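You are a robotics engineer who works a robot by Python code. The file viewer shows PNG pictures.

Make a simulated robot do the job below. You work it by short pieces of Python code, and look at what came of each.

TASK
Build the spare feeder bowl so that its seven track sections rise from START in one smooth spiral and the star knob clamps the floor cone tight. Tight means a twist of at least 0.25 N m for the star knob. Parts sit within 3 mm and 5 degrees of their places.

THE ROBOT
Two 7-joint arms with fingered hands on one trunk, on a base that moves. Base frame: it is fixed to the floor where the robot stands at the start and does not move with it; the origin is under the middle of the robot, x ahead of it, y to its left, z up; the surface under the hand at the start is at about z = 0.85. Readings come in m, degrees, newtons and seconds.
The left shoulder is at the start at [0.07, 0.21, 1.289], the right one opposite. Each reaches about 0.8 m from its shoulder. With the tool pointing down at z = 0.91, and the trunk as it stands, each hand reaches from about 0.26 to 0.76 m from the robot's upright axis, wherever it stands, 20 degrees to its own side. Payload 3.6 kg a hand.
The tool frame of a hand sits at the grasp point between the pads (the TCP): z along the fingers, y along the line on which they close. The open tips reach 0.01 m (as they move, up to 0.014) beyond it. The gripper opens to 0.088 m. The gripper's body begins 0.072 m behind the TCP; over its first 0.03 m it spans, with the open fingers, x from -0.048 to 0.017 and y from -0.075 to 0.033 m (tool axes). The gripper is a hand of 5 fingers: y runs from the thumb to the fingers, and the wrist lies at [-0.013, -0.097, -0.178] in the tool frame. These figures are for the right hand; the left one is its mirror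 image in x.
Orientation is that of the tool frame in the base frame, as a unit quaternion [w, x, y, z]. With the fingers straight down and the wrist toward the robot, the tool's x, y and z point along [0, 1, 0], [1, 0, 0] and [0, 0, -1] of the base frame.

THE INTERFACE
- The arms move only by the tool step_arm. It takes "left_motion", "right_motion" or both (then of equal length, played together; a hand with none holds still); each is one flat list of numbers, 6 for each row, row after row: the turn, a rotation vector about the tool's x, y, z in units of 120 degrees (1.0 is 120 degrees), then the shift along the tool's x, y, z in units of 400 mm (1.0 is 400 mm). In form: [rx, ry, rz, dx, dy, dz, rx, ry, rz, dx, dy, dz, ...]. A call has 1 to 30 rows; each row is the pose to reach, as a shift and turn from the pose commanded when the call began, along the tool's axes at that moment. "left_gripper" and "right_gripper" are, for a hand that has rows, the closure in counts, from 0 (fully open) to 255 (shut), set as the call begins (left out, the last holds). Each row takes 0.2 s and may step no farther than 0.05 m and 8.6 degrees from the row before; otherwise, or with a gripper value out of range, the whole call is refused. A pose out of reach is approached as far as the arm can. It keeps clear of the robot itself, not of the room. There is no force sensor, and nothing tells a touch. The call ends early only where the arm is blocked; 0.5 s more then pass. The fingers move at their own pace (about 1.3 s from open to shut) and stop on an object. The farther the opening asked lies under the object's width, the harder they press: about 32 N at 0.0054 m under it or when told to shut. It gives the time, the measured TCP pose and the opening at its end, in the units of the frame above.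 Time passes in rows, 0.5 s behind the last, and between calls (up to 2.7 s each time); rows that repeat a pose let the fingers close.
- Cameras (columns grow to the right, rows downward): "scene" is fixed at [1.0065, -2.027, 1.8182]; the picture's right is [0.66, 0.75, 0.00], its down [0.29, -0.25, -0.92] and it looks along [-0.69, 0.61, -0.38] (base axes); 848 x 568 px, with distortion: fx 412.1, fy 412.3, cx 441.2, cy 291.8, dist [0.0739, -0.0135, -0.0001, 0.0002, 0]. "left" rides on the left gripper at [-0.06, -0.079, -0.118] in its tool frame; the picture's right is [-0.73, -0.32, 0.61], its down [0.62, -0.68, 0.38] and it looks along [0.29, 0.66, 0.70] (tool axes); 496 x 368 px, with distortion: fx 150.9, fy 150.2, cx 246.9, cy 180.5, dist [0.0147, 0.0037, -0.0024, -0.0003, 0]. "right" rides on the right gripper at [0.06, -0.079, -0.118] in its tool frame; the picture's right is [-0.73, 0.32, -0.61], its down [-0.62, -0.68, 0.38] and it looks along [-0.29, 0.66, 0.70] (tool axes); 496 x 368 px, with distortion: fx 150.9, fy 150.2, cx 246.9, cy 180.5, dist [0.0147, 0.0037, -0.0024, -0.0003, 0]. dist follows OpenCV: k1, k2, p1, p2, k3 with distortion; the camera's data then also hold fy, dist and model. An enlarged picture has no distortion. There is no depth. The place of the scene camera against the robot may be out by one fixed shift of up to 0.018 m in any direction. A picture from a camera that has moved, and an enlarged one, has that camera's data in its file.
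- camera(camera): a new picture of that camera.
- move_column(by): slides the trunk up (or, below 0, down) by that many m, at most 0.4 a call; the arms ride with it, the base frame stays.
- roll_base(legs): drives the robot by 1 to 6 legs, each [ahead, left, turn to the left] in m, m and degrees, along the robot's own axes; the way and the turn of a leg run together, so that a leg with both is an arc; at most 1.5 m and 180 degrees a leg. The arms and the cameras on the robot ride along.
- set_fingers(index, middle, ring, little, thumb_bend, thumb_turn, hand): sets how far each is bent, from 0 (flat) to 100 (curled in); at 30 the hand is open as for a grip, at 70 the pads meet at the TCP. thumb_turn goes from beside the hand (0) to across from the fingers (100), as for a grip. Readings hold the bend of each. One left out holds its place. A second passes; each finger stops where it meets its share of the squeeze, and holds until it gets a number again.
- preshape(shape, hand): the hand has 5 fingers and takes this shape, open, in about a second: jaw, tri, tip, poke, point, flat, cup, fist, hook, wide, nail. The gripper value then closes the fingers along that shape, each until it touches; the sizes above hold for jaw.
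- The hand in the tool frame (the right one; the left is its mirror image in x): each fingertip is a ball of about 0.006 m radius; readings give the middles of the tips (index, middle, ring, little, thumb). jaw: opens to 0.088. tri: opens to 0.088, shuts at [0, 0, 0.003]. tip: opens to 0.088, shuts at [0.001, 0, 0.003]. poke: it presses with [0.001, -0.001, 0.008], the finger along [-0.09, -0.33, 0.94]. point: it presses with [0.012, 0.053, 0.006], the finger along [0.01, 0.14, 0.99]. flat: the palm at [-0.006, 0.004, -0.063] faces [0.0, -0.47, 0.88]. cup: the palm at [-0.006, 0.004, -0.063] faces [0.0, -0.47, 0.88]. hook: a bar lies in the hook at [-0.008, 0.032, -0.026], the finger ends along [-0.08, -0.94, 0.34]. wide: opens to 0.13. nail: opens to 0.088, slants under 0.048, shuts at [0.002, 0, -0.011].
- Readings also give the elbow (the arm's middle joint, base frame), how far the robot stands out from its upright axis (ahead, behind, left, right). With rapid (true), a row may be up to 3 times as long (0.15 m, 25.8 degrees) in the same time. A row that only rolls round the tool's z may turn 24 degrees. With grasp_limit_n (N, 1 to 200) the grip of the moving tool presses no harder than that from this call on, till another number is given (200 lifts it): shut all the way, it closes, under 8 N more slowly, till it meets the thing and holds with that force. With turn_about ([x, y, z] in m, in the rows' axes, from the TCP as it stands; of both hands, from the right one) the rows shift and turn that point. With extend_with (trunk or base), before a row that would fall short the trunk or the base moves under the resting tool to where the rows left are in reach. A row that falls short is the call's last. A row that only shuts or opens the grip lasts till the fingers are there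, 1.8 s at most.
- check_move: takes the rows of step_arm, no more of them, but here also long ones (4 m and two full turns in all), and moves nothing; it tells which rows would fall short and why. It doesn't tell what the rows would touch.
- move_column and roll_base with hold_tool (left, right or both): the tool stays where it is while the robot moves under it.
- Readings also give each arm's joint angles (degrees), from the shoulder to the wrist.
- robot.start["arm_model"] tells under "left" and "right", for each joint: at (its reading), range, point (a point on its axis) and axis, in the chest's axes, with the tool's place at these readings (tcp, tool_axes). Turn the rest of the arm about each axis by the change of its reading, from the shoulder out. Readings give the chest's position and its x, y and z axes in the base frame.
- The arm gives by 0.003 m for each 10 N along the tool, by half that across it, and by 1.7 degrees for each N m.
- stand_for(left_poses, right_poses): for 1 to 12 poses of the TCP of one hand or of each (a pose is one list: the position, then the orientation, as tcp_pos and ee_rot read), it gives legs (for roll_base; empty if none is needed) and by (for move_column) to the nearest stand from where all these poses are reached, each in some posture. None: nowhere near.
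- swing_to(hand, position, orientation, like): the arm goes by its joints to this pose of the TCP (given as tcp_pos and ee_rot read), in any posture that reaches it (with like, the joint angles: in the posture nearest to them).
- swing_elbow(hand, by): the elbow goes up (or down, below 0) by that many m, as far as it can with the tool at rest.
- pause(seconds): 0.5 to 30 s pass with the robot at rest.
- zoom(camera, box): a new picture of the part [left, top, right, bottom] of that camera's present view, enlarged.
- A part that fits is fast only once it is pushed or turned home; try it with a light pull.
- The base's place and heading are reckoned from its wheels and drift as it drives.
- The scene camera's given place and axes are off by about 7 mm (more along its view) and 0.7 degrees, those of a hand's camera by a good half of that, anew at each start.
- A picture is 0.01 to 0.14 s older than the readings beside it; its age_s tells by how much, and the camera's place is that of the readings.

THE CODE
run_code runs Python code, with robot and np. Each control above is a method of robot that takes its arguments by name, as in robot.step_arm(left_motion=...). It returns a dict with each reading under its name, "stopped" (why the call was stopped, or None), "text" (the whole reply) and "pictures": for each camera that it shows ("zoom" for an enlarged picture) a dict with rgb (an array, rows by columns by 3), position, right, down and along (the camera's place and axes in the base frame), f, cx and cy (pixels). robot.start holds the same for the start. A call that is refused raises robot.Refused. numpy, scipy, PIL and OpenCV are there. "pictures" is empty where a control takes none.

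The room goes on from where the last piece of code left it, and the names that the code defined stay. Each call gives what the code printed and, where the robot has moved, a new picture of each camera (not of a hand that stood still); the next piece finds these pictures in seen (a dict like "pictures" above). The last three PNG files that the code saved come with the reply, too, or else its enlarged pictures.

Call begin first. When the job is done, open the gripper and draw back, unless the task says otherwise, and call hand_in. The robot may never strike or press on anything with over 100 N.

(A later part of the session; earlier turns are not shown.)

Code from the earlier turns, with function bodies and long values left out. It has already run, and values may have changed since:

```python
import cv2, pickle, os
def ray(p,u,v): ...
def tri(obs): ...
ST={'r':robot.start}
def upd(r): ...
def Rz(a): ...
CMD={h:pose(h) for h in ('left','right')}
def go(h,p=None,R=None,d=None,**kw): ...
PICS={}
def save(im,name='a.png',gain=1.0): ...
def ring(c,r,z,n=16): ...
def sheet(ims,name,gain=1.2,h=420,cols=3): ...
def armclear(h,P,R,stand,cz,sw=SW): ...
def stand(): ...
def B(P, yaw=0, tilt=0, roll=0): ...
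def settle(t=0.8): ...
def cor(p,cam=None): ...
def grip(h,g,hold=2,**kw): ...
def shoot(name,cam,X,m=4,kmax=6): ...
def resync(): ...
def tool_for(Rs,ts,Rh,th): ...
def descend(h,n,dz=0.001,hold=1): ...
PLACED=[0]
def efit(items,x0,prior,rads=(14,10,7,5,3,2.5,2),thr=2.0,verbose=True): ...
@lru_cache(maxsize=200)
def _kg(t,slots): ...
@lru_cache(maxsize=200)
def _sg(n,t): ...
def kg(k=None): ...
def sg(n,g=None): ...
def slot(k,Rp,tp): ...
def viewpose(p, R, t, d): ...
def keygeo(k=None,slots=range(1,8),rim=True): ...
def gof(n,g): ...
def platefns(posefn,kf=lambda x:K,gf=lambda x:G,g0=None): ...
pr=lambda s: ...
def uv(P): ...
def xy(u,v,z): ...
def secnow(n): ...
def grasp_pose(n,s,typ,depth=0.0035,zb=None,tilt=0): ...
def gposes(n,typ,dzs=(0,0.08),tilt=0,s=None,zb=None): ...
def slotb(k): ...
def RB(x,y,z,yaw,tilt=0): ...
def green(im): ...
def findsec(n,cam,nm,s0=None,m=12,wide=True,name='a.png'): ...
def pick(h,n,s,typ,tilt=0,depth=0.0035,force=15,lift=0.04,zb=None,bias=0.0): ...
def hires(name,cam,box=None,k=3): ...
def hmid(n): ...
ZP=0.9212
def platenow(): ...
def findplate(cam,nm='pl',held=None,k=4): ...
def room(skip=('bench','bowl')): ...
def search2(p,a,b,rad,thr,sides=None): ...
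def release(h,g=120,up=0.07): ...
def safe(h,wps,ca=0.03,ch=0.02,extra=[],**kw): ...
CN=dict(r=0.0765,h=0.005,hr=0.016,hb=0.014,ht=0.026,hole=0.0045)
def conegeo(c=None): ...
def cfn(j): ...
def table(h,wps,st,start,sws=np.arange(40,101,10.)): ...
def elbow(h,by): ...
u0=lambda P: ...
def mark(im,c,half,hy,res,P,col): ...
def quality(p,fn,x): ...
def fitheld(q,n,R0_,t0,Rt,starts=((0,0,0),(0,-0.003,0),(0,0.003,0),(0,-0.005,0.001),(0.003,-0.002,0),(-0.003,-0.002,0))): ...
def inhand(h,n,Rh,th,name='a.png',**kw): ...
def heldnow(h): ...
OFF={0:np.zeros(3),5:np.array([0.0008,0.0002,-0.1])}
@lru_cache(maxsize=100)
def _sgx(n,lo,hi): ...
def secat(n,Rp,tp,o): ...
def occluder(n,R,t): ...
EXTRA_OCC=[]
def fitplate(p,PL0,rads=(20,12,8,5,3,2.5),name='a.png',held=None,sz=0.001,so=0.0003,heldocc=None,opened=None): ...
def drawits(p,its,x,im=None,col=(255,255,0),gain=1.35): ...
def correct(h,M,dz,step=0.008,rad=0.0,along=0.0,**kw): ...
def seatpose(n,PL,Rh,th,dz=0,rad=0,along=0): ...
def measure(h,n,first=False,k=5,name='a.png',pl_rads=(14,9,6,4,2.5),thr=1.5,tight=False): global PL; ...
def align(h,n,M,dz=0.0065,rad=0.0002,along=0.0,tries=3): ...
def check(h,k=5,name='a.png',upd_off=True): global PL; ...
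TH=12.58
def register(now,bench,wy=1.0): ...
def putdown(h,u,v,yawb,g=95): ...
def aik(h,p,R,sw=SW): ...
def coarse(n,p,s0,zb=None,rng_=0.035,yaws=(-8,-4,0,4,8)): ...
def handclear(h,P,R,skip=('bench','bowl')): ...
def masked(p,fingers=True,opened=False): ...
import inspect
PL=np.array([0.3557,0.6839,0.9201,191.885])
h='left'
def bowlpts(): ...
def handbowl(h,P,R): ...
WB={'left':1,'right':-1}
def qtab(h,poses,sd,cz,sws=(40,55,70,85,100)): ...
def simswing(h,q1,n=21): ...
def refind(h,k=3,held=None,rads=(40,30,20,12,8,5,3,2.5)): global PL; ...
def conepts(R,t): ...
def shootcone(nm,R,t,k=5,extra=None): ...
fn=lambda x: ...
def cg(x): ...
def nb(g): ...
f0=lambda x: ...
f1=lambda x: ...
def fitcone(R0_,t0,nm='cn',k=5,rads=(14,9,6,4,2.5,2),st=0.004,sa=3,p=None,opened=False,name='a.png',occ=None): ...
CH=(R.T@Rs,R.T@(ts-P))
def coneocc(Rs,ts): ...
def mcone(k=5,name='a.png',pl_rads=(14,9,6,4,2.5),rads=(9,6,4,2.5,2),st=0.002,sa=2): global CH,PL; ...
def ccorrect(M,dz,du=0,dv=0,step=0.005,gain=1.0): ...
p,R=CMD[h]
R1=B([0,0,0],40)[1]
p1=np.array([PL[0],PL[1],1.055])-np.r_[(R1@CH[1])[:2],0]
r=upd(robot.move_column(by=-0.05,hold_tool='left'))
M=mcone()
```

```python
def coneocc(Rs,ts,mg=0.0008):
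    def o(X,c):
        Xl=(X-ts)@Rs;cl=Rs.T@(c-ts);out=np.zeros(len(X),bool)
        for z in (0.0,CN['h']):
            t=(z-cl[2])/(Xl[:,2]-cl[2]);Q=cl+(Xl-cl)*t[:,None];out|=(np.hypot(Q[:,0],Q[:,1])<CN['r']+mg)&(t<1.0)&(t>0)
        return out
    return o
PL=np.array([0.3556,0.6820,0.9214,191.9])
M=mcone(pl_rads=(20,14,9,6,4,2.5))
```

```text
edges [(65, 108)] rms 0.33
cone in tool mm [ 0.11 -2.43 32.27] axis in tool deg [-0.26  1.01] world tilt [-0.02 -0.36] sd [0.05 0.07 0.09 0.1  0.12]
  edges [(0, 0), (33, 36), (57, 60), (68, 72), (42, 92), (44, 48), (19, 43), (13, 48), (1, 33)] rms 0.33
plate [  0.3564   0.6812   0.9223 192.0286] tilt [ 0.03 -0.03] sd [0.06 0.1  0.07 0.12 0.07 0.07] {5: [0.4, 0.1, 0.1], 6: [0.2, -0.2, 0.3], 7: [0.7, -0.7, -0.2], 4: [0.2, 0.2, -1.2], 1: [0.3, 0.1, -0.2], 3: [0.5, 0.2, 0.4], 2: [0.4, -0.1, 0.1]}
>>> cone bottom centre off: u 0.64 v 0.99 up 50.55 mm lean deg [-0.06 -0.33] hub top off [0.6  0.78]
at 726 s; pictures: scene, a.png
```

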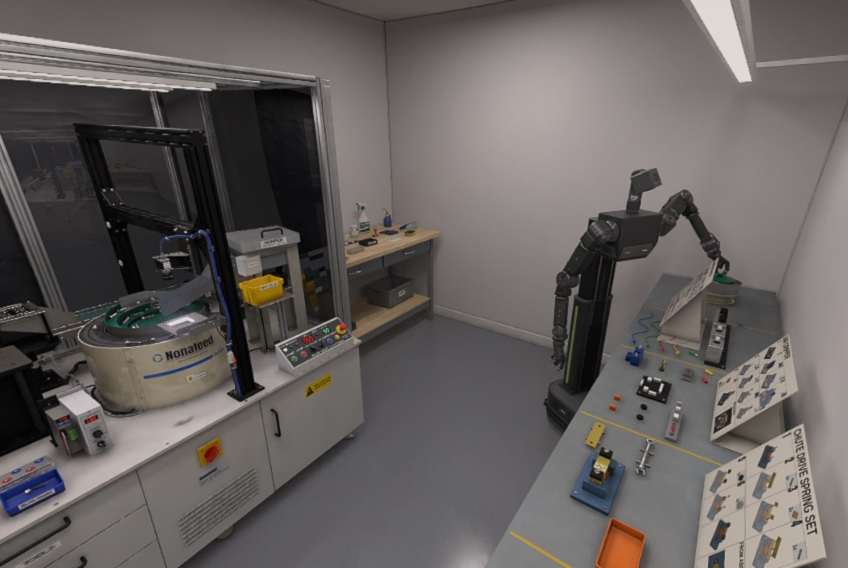

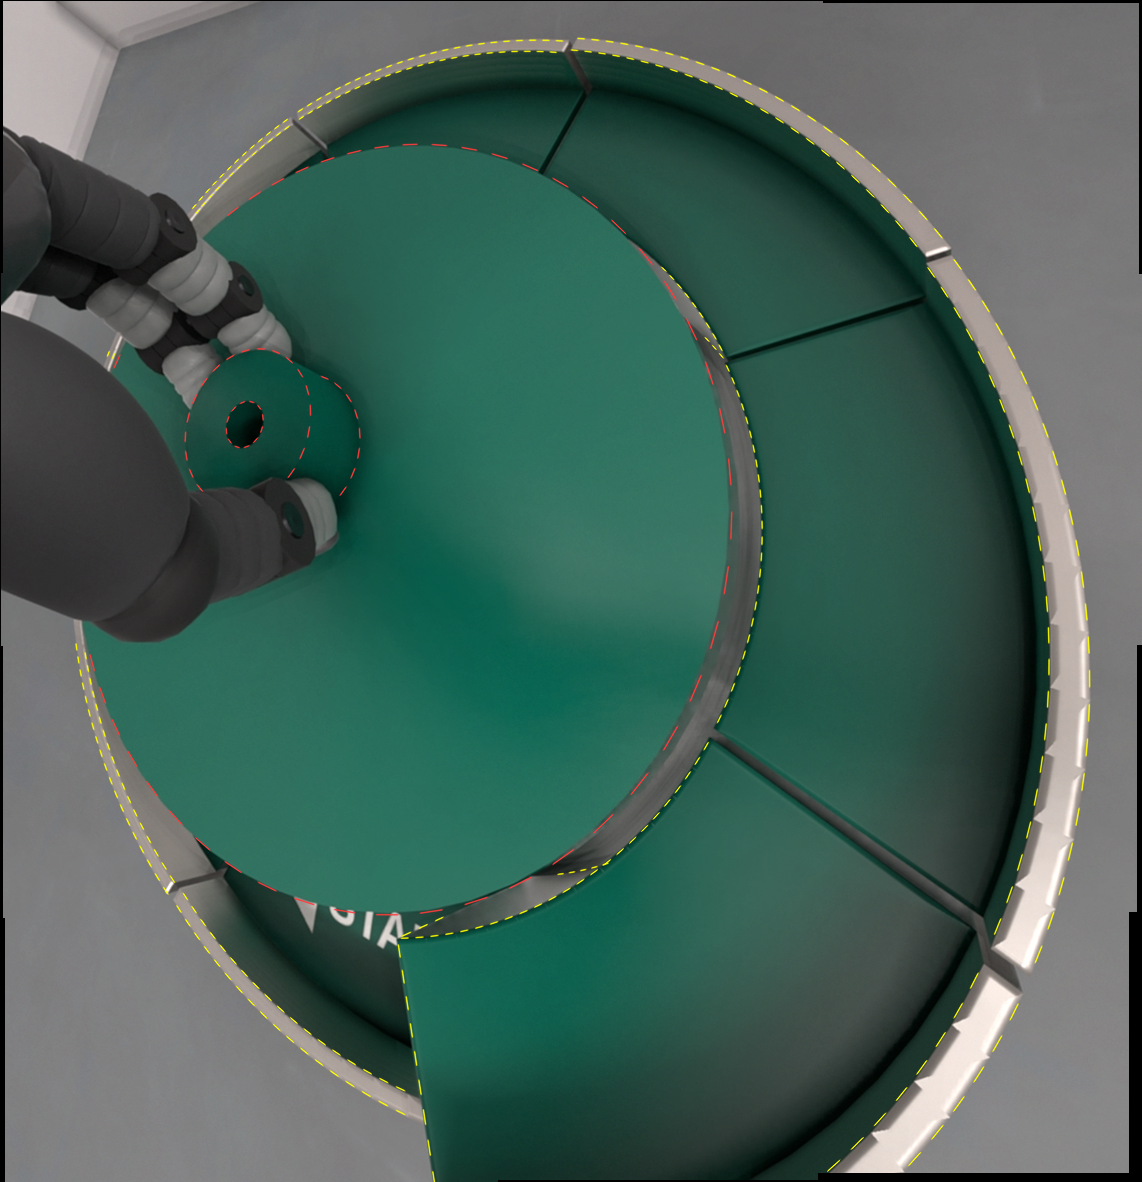

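```python
for i in range(3):
    ccorrect(M,0.050,step=0.002,gain=0.6);M=mcone(pl_rads=(20,14,9,6,4,2.5),name='b.png')
    if np.hypot(*M['e'][:2])<0.0004: break
go(h,d=M['Rb']@[-M['e'][0]*0.5,-M['e'][1]*0.5,-0.009],step=0.0015,hold=1);M=mcone(pl_rads=(20,14,9,6,4,2.5),rads=(14,9,6,4,2.5,2))
```

```text
edges [(68, 108)] rms 0.22
cone in tool mm [ 0.37 -2.11 32.82] axis in tool deg [-0.27  0.73] world tilt [-0.17 -0.5 ] sd [0.05 0.06 0.1  0.09 0.1 ]
  edges [(0, 0), (35, 38), (59, 63), (68, 72), (45, 90), (44, 48), (19, 45), (13, 48), (1, 36)] rms 0.33
plate [  0.3544   0.682    0.922  191.9399] tilt [-0.05 -0.01] sd [0.06 0.1  0.07 0.12 0.07 0.07] {5: [0.4, 0.1, 0.1], 6: [0.2, -0.1, 0.3], 7: [0.8, -0.8, -0.1], 4: [0.2, 0.3, -1.2], 1: [0.3, 0.1, -0.2], 3: [0.5, 0.2, 0.4], 2: [0.4, -0.1, 0.1]}
>>> cone bottom centre off: u 0.01 v 0.85 up 49.99 mm lean deg [-0.28 -0.5 ] hub top off [-0.17  0.52]
  edges [(69, 108)] rms 0.29
cone in tool mm [ 0.89 -2.15 32.77] axis in tool deg [-0.12  0.82] world tilt [-0.08 -0.42] sd [0.05 0.06 0.11 0.1  0.14]
  edges [(0, 0), (33, 36), (60, 63), (68, 72), (47, 87), (46, 48), (18, 48), (13, 48), (0, 48)] rms 0.33
plate [  0.3549   0.6805   0.9213 191.8244] tilt [0.02 0.06] sd [0.06 0.11 0.07 0.12 0.07 0.07] {5: [0.5, 0.0, 0.1], 6: [0.3, -0.1, 0.2], 7: [0.7, -0.7, -0.2], 4: [0.1, 0.2, -1.1], 1: [0.4, 0.1, -0.1], 3: [0.5, 0.2, 0.4], 2: [0.4, -0.1, 0.1]}
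>>> cone bottom centre off: u -0.97 v 0.56 up 48.98 mm lean deg [-0.22 -0.36] hub top off [-1.11  0.32]
  edges [(68, 108)] rms 0.25
cone in tool mm [ 0.87 -2.16 32.76] axis in tool deg [-0.07  0.88] world tilt [0.14 0.06] sd [0.05 0.06 0.1  0.09 0.12]
  edges [(0, 0), (33, 36), (59, 63), (65, 72), (44, 88), (46, 48), (19, 46), (13, 48), (0, 42)] rms 0.32
plate [  0.3556   0.6814   0.9213 191.9913] tilt [ 0.04 -0.02] sd [0.06 0.1  0.07 0.12 0.07 0.07] {5: [0.5, 0.1, 0.1], 6: [0.3, -0.2, 0.3], 7: [0.7, -0.7, -0.2], 4: [0.2, 0.2, -1.2], 1: [0.3, 0.1, -0.2], 3: [0.5, 0.2, 0.4], 2: [0.4, -0.1, 0.1]}
>>> cone bottom centre off: u -0.46 v 0.75 up 49.94 mm lean deg [0.17 0.06] hub top off [-0.35  0.79]
left at [0.3569 0.6814 0.9969] err mm [-0.8 -0.1  0.9] deg [0.23 0.34 0.1 ] w 0.0191
  edges [(59, 105)] rms 0.19
cone in tool mm [ 0.91 -2.13 32.82] axis in tool deg [-0.12  0.88] world tilt [0.21 0.07] sd [0.05 0.06 0.15 0.1  0.22]
  edges [(0, 0), (34, 36), (58, 59), (71, 72), (43, 87), (47, 48), (19, 48), (12, 48), (0, 48)] rms 0.35
plate [  0.3546   0.6805   0.9222 192.0167] tilt [-0.03  0.04] sd [0.06 0.1  0.06 0.12 0.07 0.07] {5: [0.4, 0.0, 0.1], 6: [0.3, -0.1, 0.3], 7: [0.8, -0.8, -0.1], 4: [0.1, 0.2, -1.1], 1: [0.4, 0.1, -0.2], 3: [0.5, 0.2, 0.4], 2: [0.4, -0.1, 0.1]}
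>>> cone bottom centre off: u -0.33 v -0.09 up 41.78 mm lean deg [ 0.17 -0.  ] hub top off [-0.21 -0.09]
at 732 s; pictures: scene, left, b.png, a.png
```

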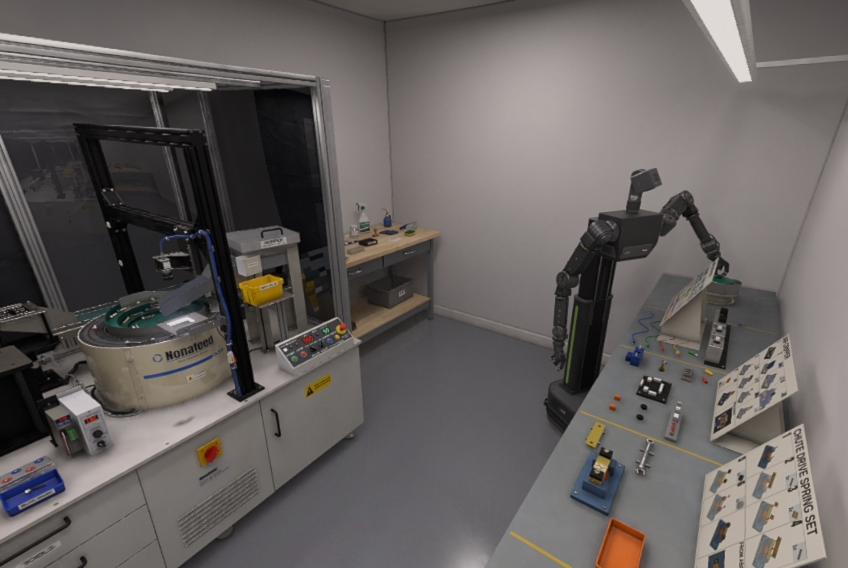

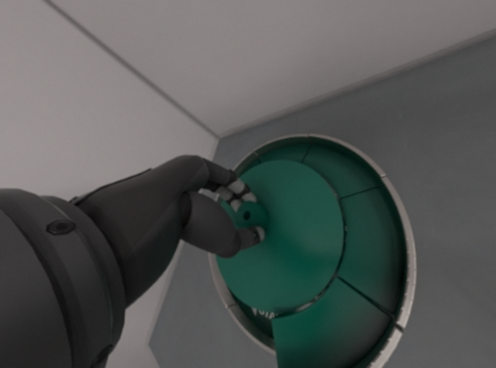

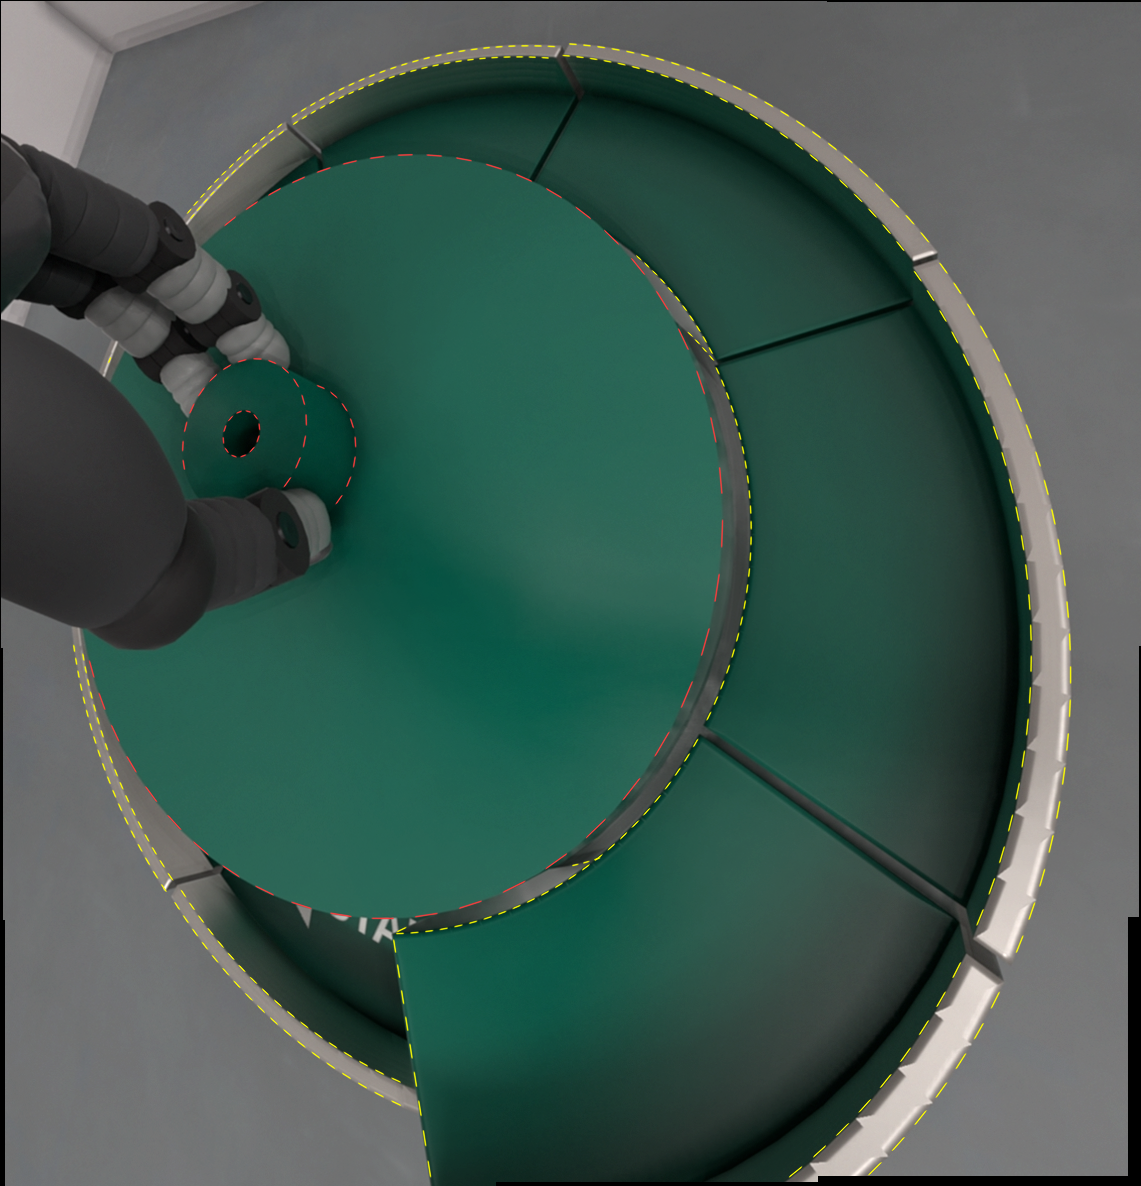

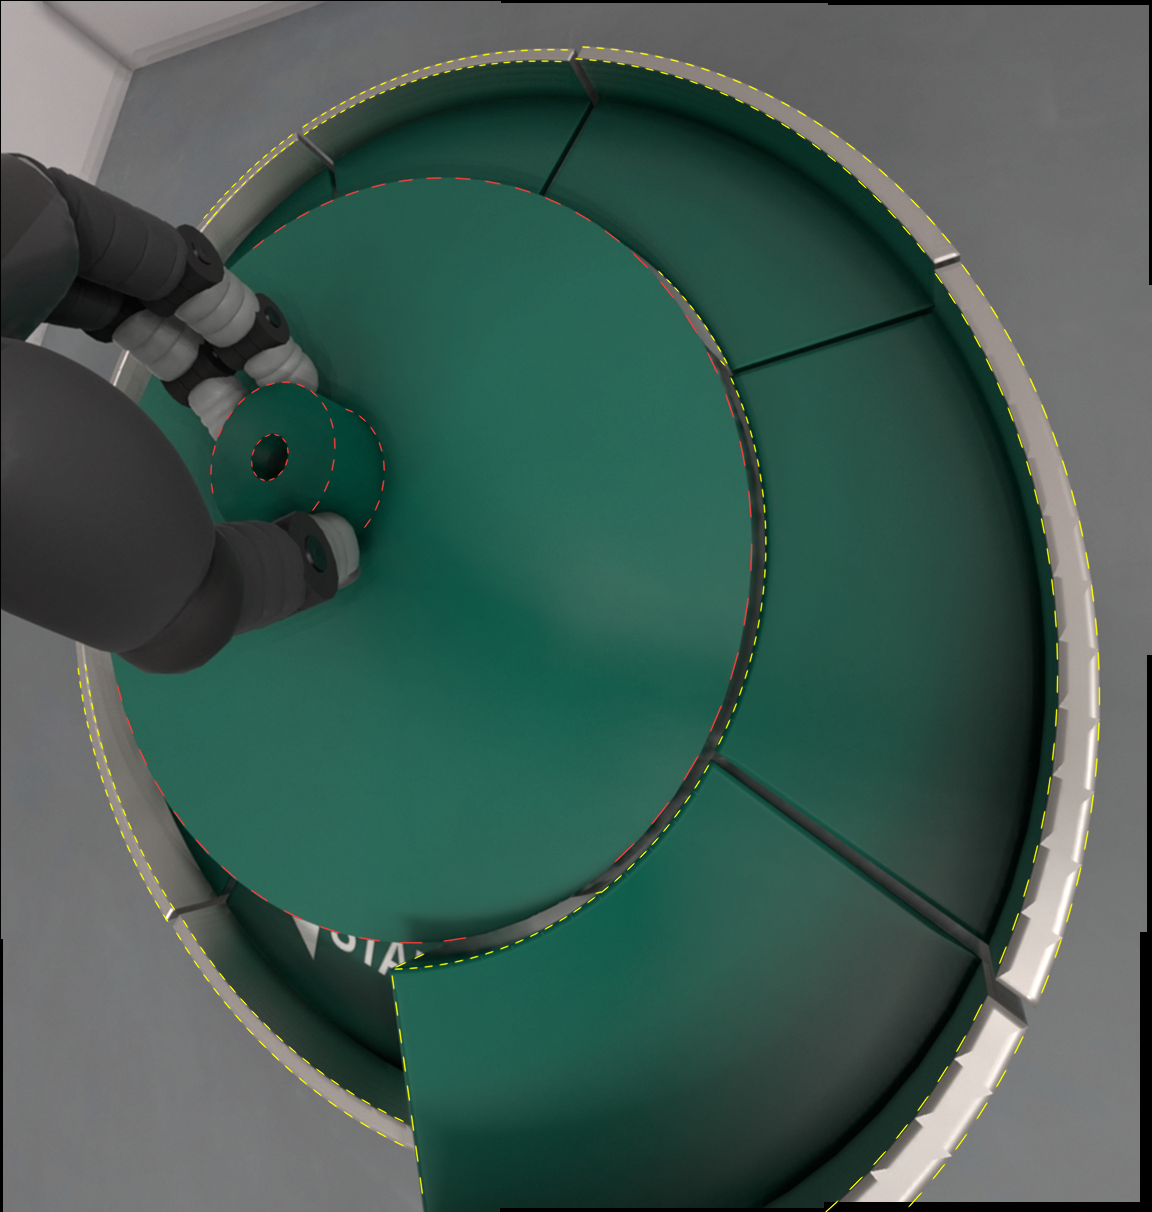

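```python
for dz in (0.032,0.021,0.010):
    z0=CH[1][2]
    go(h,d=M['Rb']@[-M['e'][0]*0.5,-M['e'][1]*0.5,dz-M['e'][2]],step=0.002,hold=1);M=mcone(pl_rads=(14,9,6,4,2.5),rads=(14,9,6,4,2.5,2),st=0.001,sa=1)
    if abs(M['e'][2]-dz)>0.002 or np.abs(M['ax'][:2]).max()>np.radians(1.2): print('caught?');break
print(ST['r']['left_joint angles'])
```

```text
left at [0.3574 0.681  0.9842] err mm [-0.4 -0.6 -2. ] deg [ 0.33  0.31 -0.  ] w 0.0191
  edges [(51, 98)] rms 0.30
cone in tool mm [ 0.99 -1.95 32.57] axis in tool deg [-0.39  0.53] world tilt [ 0.21 -0.36] sd [0.05 0.08 0.18 0.21 0.25]
  edges [(0, 0), (34, 34), (67, 67), (67, 72), (41, 91), (48, 48), (20, 48), (20, 48), (0, 48)] rms 0.38
plate [  0.3549   0.6806   0.9223 192.0913] tilt [-0.09  0.02] sd [0.06 0.1  0.06 0.12 0.06 0.06] {5: [0.4, 0.0, 0.1], 6: [0.2, -0.1, 0.3], 7: [0.7, -0.8, -0.2], 4: [0.1, 0.2, -1.1], 1: [0.4, 0.1, -0.1], 3: [0.4, 0.2, 0.3], 2: [0.4, -0.1, 0.1]}
>>> cone bottom centre off: u 0.29 v -0.02 up 31.28 mm lean deg [ 0.08 -0.48] hub top off [ 0.34 -0.33]
left at [0.3587 0.682  0.976 ] err mm [1.  0.4 0.1] deg [ 0.33  0.31 -0.  ] w 0.0191
  edges [(56, 96)] rms 0.31
cone in tool mm [ 1.13 -1.81 32.56] axis in tool deg [-0.53  0.19] world tilt [ 0.06 -0.73] sd [0.05 0.07 0.12 0.19 0.14]
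  edges [(0, 0), (32, 32), (71, 73), (70, 72), (35, 95), (72, 72), (31, 48), (21, 48), (0, 48)] rms 0.42
plate [  0.3563   0.6814   0.9206 192.2866] tilt [-0.13  0.02] sd [0.07 0.11 0.06 0.12 0.06 0.06] {5: [0.5, 0.1, 0.1], 6: [0.3, -0.1, 0.3], 7: [0.8, -1.0, 0.3], 4: [0.4, 0.2, -1.2], 1: [0.4, 0.1, -0.0], 3: [0.3, 0.2, 0.3], 2: [0.4, -0.1, 0.1]}
>>> cone bottom centre off: u 0.33 v 0.59 up 21.44 mm lean deg [-0.15 -0.85] hub top off [0.23 0.03]
left at [0.3564 0.6813 0.9623] err mm [-1.2  0.1 -2.2] deg [0.33 0.31 0.1 ] w 0.0191
  edges [(53, 91)] rms 0.32
cone in tool mm [ 1.08 -2.36 32.35] axis in tool deg [-0.38  0.61] world tilt [ 0.22 -0.28] sd [0.05 0.09 0.11 0.17 0.13]
  edges [(0, 0), (31, 33), (71, 72), (68, 72), (37, 91), (71, 72), (34, 48), (27, 72), (0, 64)] rms 0.38
plate [  0.355    0.6808   0.9219 192.2885] tilt [-0.11 -0.01] sd [0.07 0.11 0.05 0.12 0.05 0.05] {5: [0.4, 0.0, 0.2], 6: [0.3, -0.1, 0.3], 7: [0.6, -0.9, 0.0], 4: [0.2, 0.2, -1.2], 1: [0.2, 0.1, -0.1], 3: [0.5, 0.2, 0.3], 2: [0.4, -0.1, 0.1]}
>>> cone bottom centre off: u -0.52 v -0.17 up 9.68 mm lean deg [ 0.14 -0.44] hub top off [-0.43 -0.46]
[59.3, 121.1, -116.1, 108.1, 19.4, -31.5, 116.3]
at 739 s; pictures: scene, left, a.png
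```

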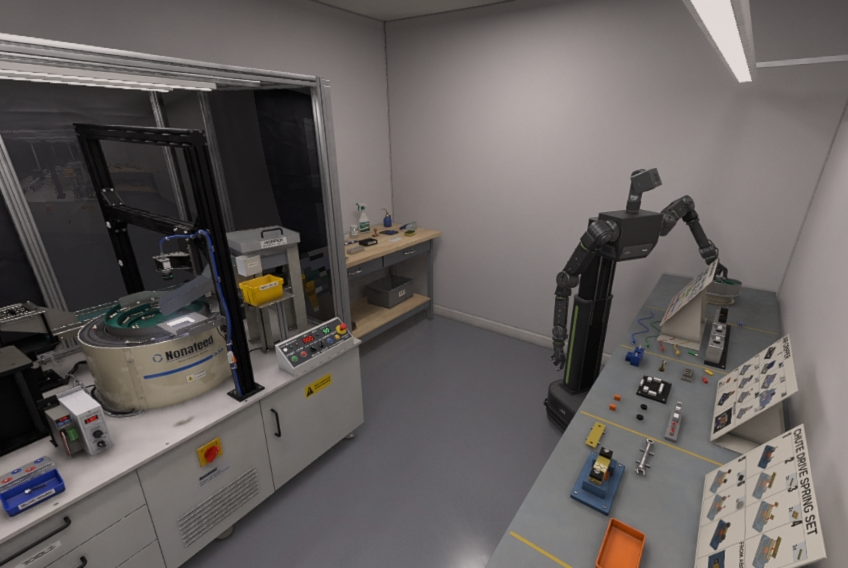

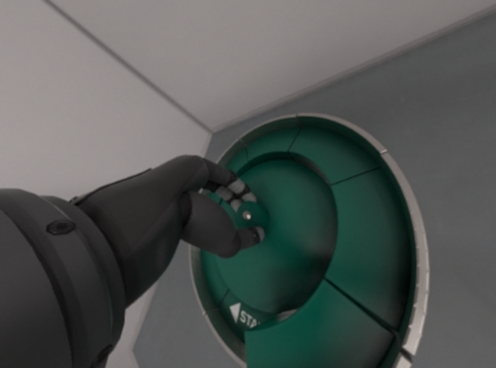

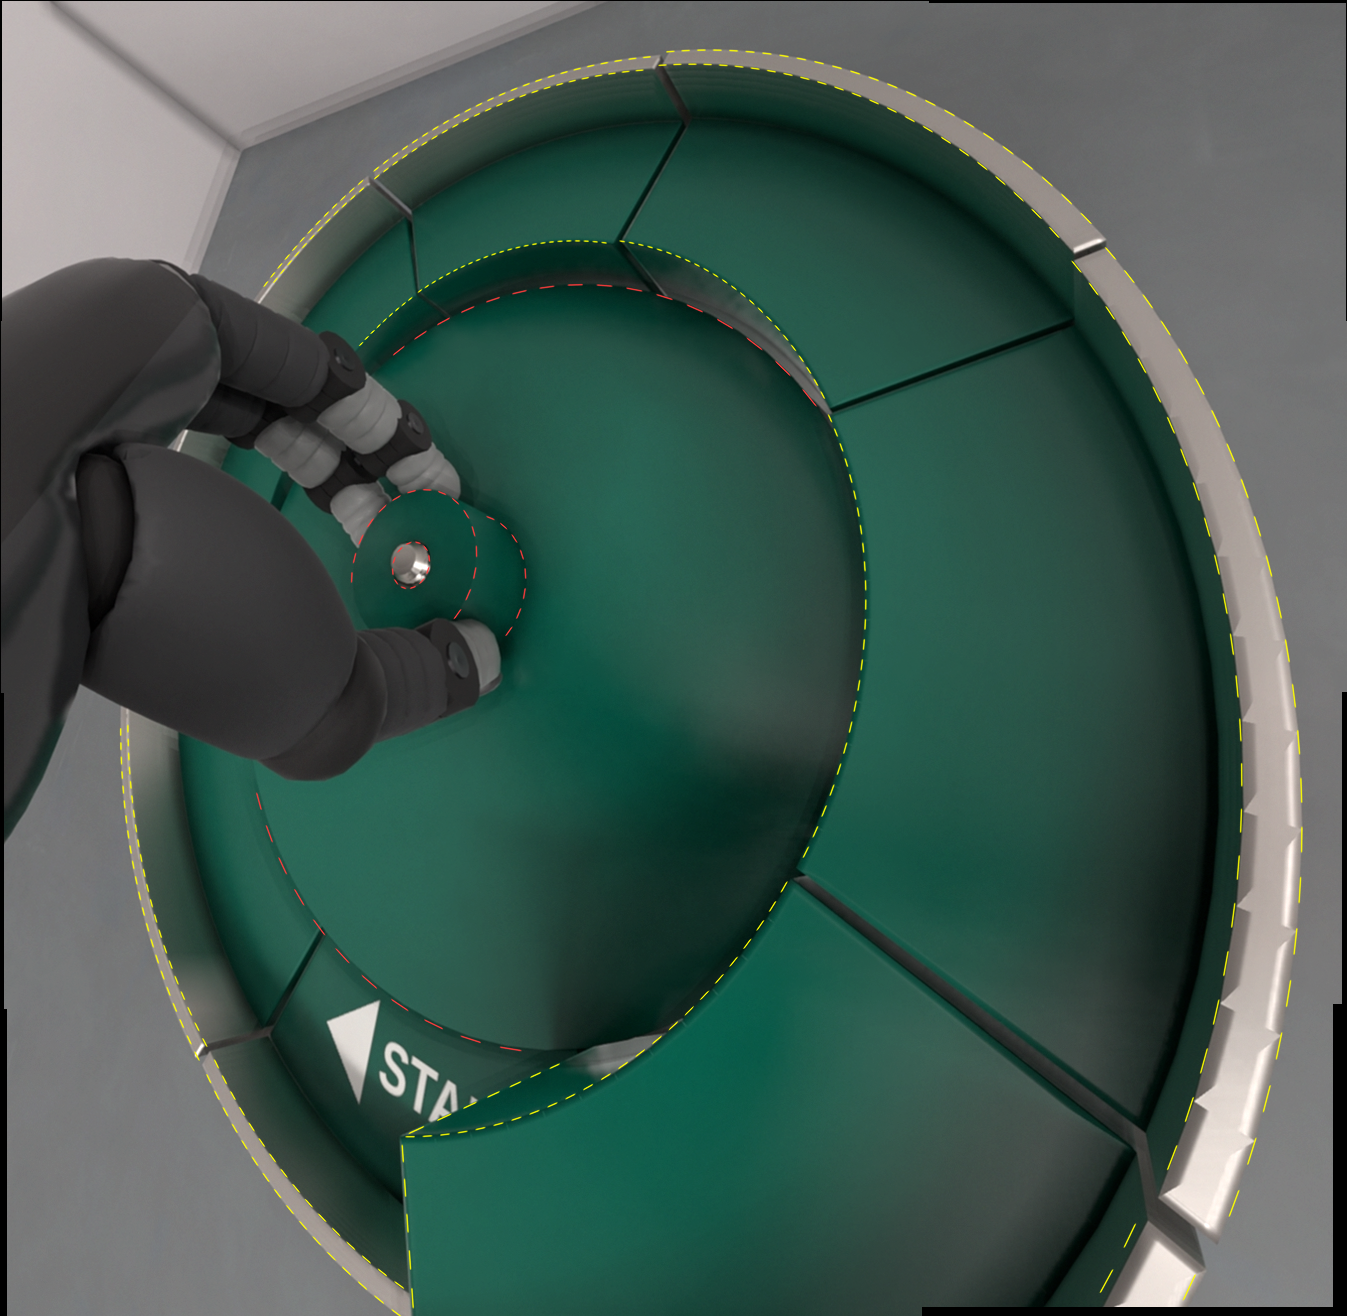

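```python
go(h,d=M['Rb']@[-M['e'][0]*0.5,-M['e'][1]*0.5,-0.0015-M['e'][2]],step=0.0015,hold=2);M=mcone(pl_rads=(14,9,6,4,2.5),rads=(14,9,6,4,2.5,2),st=0.001,sa=1)
```

```text
left at [0.3568 0.6805 0.9546] err mm [-1.  -0.8  1.3] deg [0.3 0.2 0.1] w 0.019
  edges [(50, 93)] rms 0.34
cone in tool mm [ 1.16 -2.86 31.71] axis in tool deg [0.29 0.76] world tilt [-0.26  0.25] sd [0.05 0.07 0.07 0.13 0.12]
  edges [(0, 0), (53, 54), (71, 73), (72, 72), (36, 92), (71, 72), (48, 72), (23, 72), (0, 72)] rms 0.37
plate [  0.3546   0.6811   0.9215 192.1594] tilt [-0.18  0.02] sd [0.07 0.1  0.05 0.12 0.05 0.05] {5: [0.3, 0.0, 0.2], 6: [0.3, -0.2, 0.4], 7: [0.8, -0.8, -0.2], 4: [0.2, 0.2, -1.2], 1: [0.2, 0.1, -0.1], 3: [0.6, 0.2, 0.4], 2: [0.4, -0.1, 0.1]}
>>> cone bottom centre off: u -1.21 v -0.50 up 0.32 mm lean deg [-0.26  0.14] hub top off [-1.38 -0.41]
at 742 s; pictures: scene, left, a.png
```

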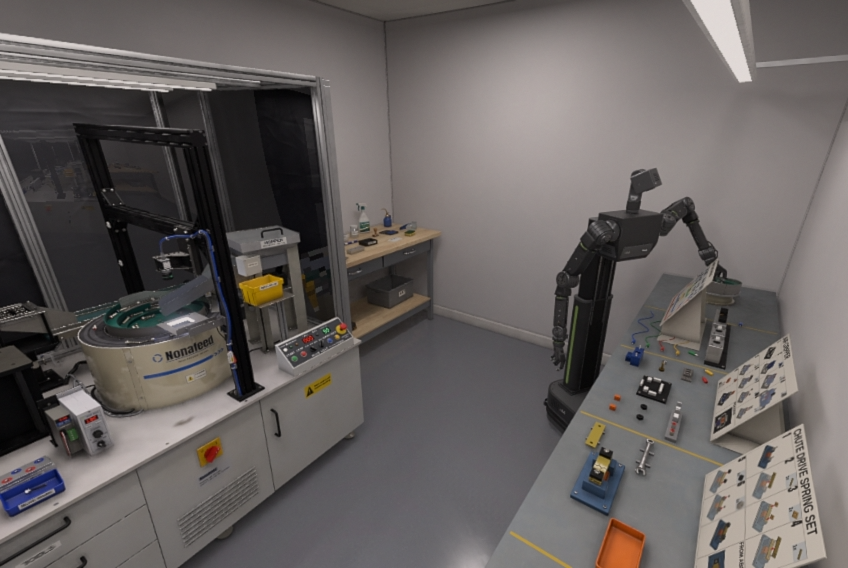

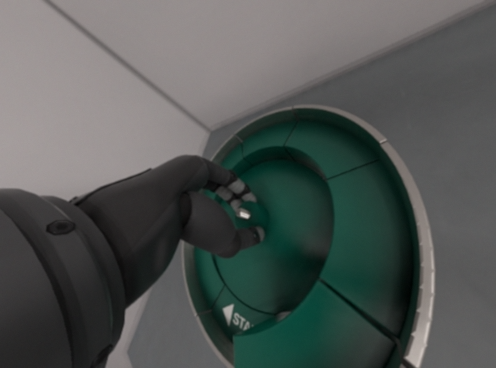

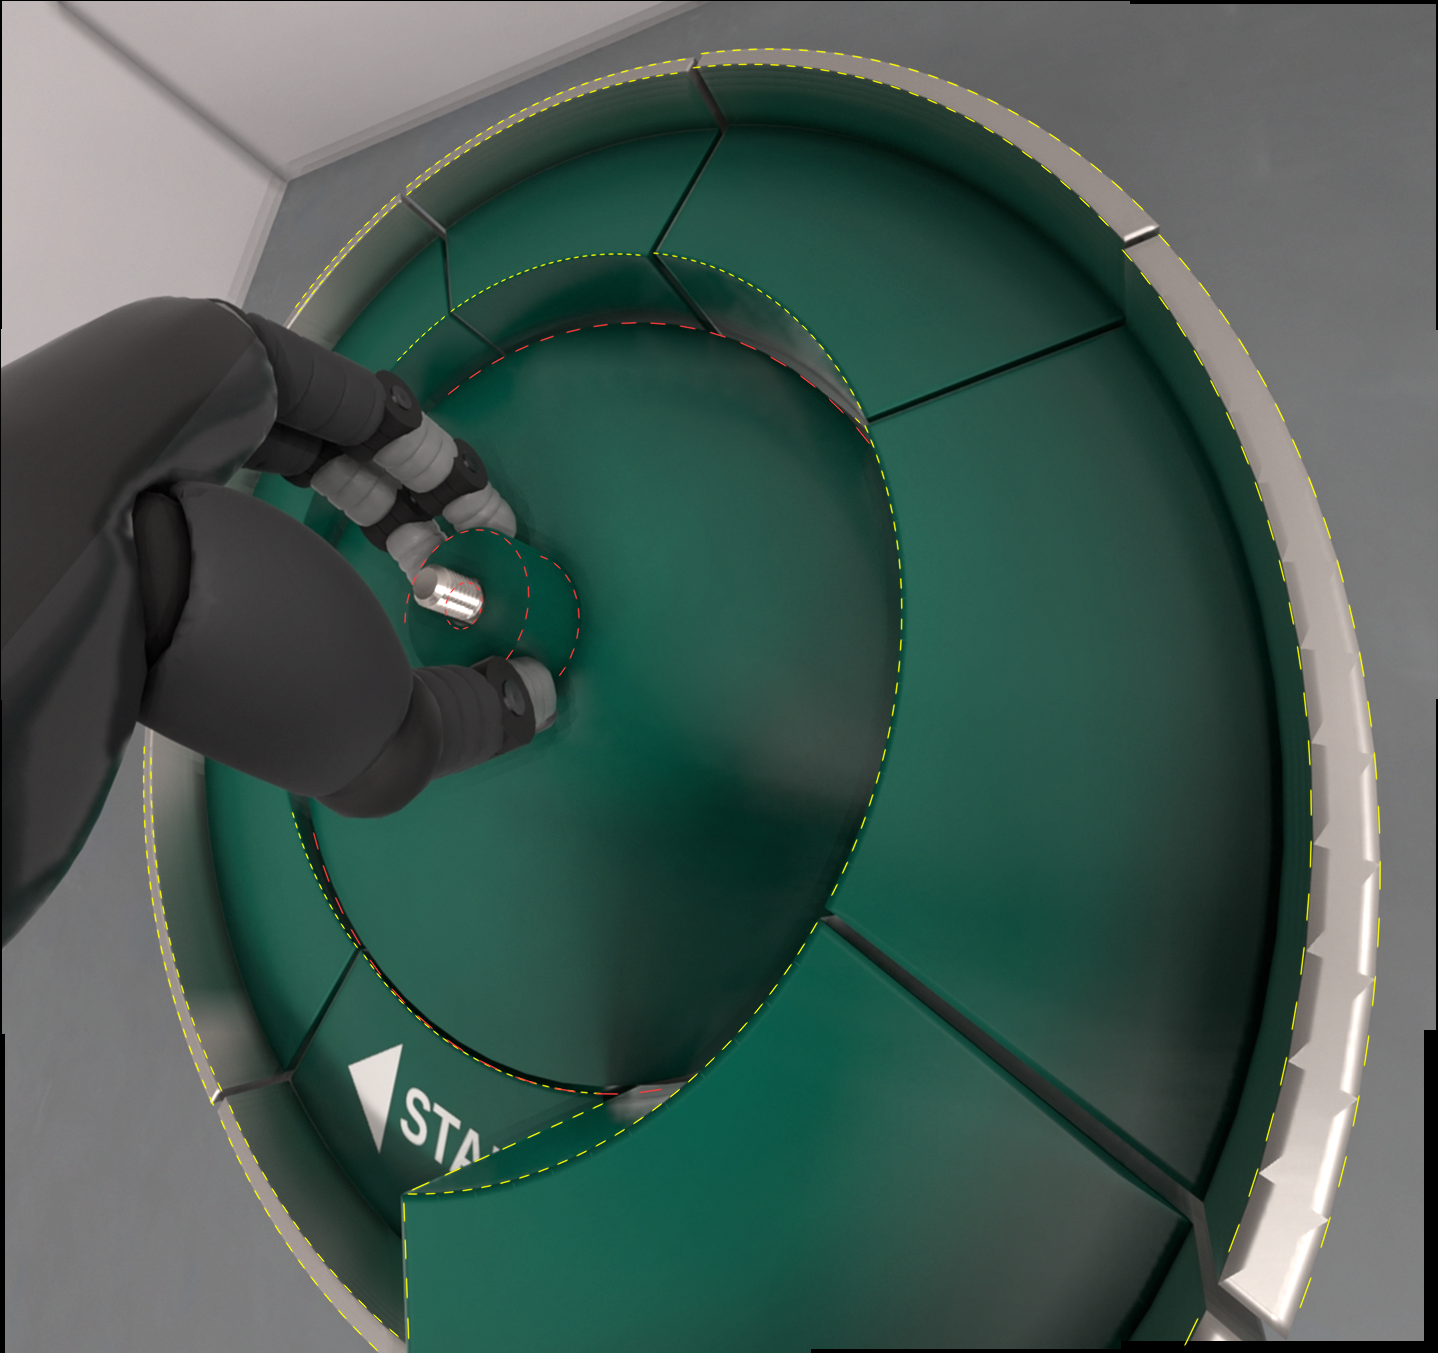

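```python
go(h,d=[0,0,0.0006],quiet=True,hold=1)
r=grip(h,110,hold=4);settle(0.6)
ctr=np.array([PL[0],PL[1],ZP])
def studpts(c): return np.r_[ring(c,0.02,ZP+0.02,12),ring(c,0.02,ZP+0.052,12)]
pa=shoot('st0',h,studpts(ctr),m=2,kmax=6)
go(h,d=[0,0,0.04],step=0.01);settle(0.6)
pb_=shoot('st1',h,studpts(ctr),m=2,kmax=6)
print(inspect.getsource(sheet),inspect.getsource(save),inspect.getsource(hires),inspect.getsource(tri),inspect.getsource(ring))
from PIL import Image
ims=[cv2.resize(np.clip(p['rgb'].astype(float)*1.5,0,255).astype(np.uint8),None,fx=2,fy=2,interpolation=cv2.INTER_CUBIC) for p in (pa,pb_)]
H=max(i.shape[0] for i in ims);save(np.hstack([np.pad(i,((0,H-i.shape[0]),(0,4),(0,0))) for i in ims]),'a.png');print([i.shape for i in ims])
```

```text
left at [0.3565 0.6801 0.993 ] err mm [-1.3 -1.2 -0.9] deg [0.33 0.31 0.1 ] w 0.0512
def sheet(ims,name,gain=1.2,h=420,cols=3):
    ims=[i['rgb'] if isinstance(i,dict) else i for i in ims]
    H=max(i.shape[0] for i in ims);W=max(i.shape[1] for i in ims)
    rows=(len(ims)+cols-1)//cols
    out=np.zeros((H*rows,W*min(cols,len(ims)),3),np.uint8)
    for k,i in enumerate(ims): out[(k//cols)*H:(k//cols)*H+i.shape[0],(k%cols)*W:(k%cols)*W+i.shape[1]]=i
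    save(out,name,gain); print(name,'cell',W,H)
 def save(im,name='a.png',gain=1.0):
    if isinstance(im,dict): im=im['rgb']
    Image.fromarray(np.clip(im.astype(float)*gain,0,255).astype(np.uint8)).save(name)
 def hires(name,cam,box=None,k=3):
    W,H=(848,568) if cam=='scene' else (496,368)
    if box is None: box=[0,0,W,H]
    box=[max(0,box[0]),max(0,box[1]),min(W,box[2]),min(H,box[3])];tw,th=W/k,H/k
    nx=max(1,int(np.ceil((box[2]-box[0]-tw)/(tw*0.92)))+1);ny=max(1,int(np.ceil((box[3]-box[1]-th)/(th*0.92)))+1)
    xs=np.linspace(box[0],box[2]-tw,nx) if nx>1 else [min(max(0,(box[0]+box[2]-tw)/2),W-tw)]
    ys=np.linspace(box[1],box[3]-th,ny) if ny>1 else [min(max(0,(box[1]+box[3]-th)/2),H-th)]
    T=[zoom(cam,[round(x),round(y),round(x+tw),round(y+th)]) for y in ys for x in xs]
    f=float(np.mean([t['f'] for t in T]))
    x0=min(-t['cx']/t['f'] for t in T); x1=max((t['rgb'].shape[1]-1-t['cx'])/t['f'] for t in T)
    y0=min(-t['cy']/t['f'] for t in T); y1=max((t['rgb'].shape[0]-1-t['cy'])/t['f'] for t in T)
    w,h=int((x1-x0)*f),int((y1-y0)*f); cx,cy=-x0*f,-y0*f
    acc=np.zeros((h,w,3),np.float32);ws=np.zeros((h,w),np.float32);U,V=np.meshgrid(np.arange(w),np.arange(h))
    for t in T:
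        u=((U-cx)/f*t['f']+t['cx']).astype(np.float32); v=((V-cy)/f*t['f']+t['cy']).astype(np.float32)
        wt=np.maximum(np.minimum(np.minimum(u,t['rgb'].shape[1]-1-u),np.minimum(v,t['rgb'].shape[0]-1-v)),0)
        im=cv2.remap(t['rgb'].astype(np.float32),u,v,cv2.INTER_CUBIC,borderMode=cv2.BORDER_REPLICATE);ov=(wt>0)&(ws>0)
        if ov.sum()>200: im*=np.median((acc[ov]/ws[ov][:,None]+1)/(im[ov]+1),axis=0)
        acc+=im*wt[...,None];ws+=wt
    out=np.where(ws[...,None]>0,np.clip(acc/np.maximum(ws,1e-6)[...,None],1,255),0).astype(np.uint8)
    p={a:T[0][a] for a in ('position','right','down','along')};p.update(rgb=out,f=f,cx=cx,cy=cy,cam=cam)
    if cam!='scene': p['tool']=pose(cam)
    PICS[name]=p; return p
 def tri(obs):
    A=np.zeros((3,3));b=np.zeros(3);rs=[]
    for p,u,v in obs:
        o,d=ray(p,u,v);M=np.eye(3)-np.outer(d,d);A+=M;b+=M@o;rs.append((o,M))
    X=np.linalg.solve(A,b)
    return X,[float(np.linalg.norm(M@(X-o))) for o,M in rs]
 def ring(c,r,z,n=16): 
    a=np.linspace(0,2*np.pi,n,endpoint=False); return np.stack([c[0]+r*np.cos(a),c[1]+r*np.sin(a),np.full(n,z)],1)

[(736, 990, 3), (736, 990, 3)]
at 747 s; pictures: scene, left, a.png
```

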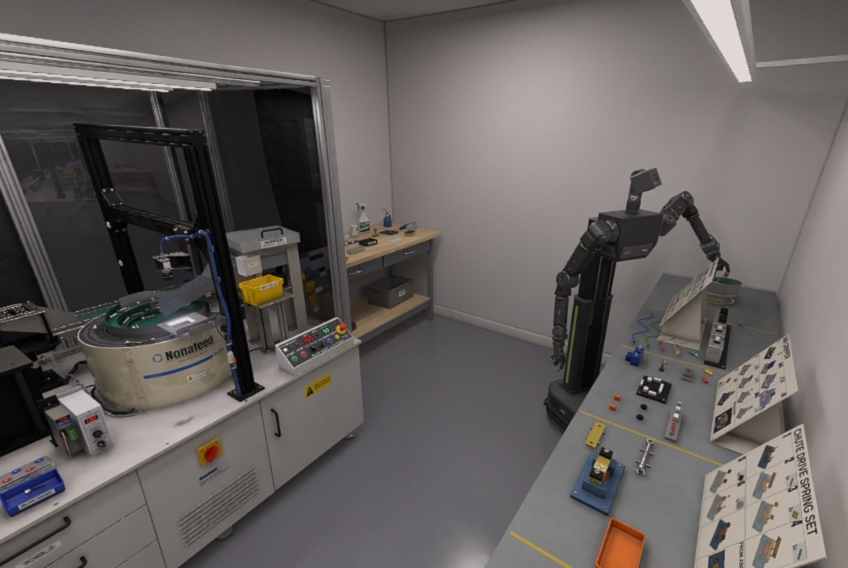

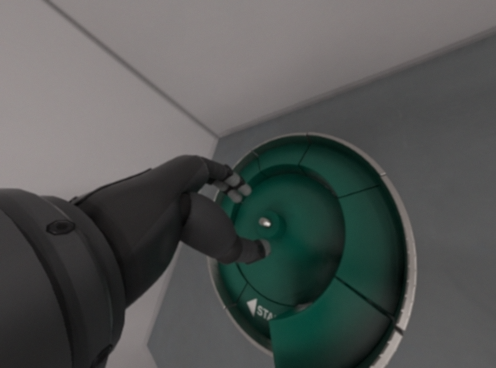

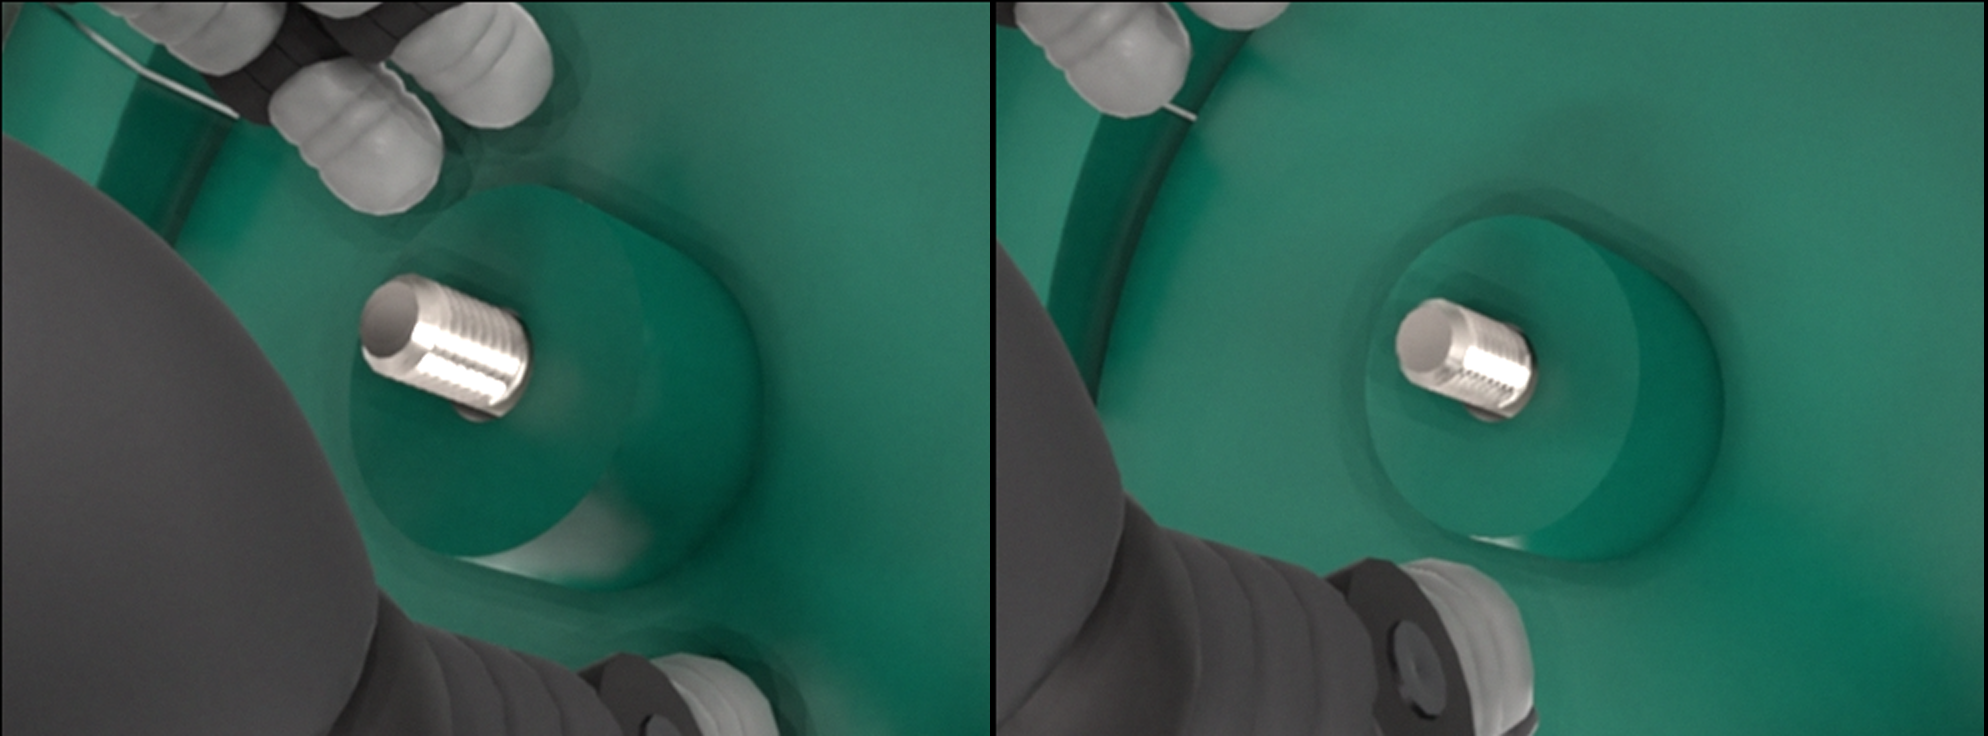

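```python
EXTRA_OCC.clear();EXTRA_OCC.append(coneocc(np.eye(3),np.array([PL[0],PL[1],PL[2]])))
check(h,k=5,upd_off=False)
pc=cor(PICS['ck']);Rs,ts,P,R=fitcone(np.eye(3),PL[:3].copy(),p=pc,nm='ck',opened=True,name=None,st=0.001,sa=0.5,rads=(6,4,2.5,2),occ=lambda X,c: np.any([occluder(m,*secat(m,Rz(PL[3]),PL[:3],OFF[m]))(X,c) for m in PLACED],0))
print('cone vs plate mm',np.round((ts-PL[:3])*1e3,2))
def onaxis(p,u,v,c):
    o,d=ray(p,u,v);t=((np.array(c[:2])-o[:2])@d[:2])/(d[:2]@d[:2]);X=o+t*d;return X[2]-PL[2],np.round((X[:2]-c[:2])*1e3,2)
print(onaxis(pb_,214.5,168.5,PL[:3]),onaxis(pa,195,158.5,PL[:3]))
print(tri([(pa,195,158.5),(pb_,214.5,168.5)]),PL)
```

```text
edges [(0, 0), (59, 59), (73, 79), (68, 72), (45, 100), (72, 72), (31, 72), (32, 72), (8, 72)] rms 0.33
plate [  0.3555   0.6797   0.9218 191.8979] tilt [-0.13  0.04] sd [0.09 0.18 0.09 0.35 0.08 0.07] {5: [-0.5, -0.0, 0.1], 6: [-0.4, -0.1, 0.6], 7: [0.6, -0.9, 0.1], 4: [-0.4, 0.2, -1.4], 1: [0.5, 0.1, -0.1], 3: [0.1, 0.4, -0.1], 2: [0.2, -0.1, 0.0]}
section 5 radial -0.49 along -0.01 yaw 0.12 sd [0.19 0.58 0.38] | free fit: up 0.65 (sd 0.35) tilt [-0.04 -0.9 ]
section 6 radial -0.42 along -0.15 yaw 0.63 sd [0.23 0.57 0.34] | free fit: up -0.19 (sd 0.52) tilt [0.07 0.23]
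section 7 radial 0.58 along -0.88 yaw 0.15 sd [0.14 0.57 0.36] | free fit: up 0.20 (sd 0.25) tilt [0.01 0.05]
section 4 radial -0.44 along 0.22 yaw -1.41 sd [0.14 0.59 0.4 ] | free fit: up -0.93 (sd 0.40) tilt [ 0.11 -0.07]
section 1 radial 0.50 along 0.12 yaw -0.11 sd [0.16 0.61 0.4 ] | free fit: up 0.33 (sd 0.95) tilt [-0.22 -1.01]
section 3 radial 0.08 along 0.41 yaw -0.09 sd [0.29 0.65 0.53] | free fit: up -0.70 (sd 0.74) tilt [0.36 0.72]
section 2 radial 0.22 along -0.06 yaw 0.01 sd [0.34 0.69 0.65] | free fit: up 0.01 (sd 1.09) tilt [ 0.03 -0.01]
  edges [(66, 94)] rms 0.30
cone in tool mm [ 1.52 -2.82 71.99] axis in tool deg [-0.44  0.67] world tilt [ 0.18 -0.27] sd [0.05 0.07 0.12 0.1  0.12]
cone vs plate mm [-0.87  0.47 -1.08]
(np.float64(0.05000012908070883), array([-0.25, -0.01])) (np.float64(0.05069324295610056), array([0.12, 0.  ]))
(array([0.3555, 0.678 , 0.9743]), [0.00018108867924655403, 0.00018108867924654506]) [  0.3555   0.6797   0.9218 191.8979]
at 748 s; pictures: scene, a.png
```

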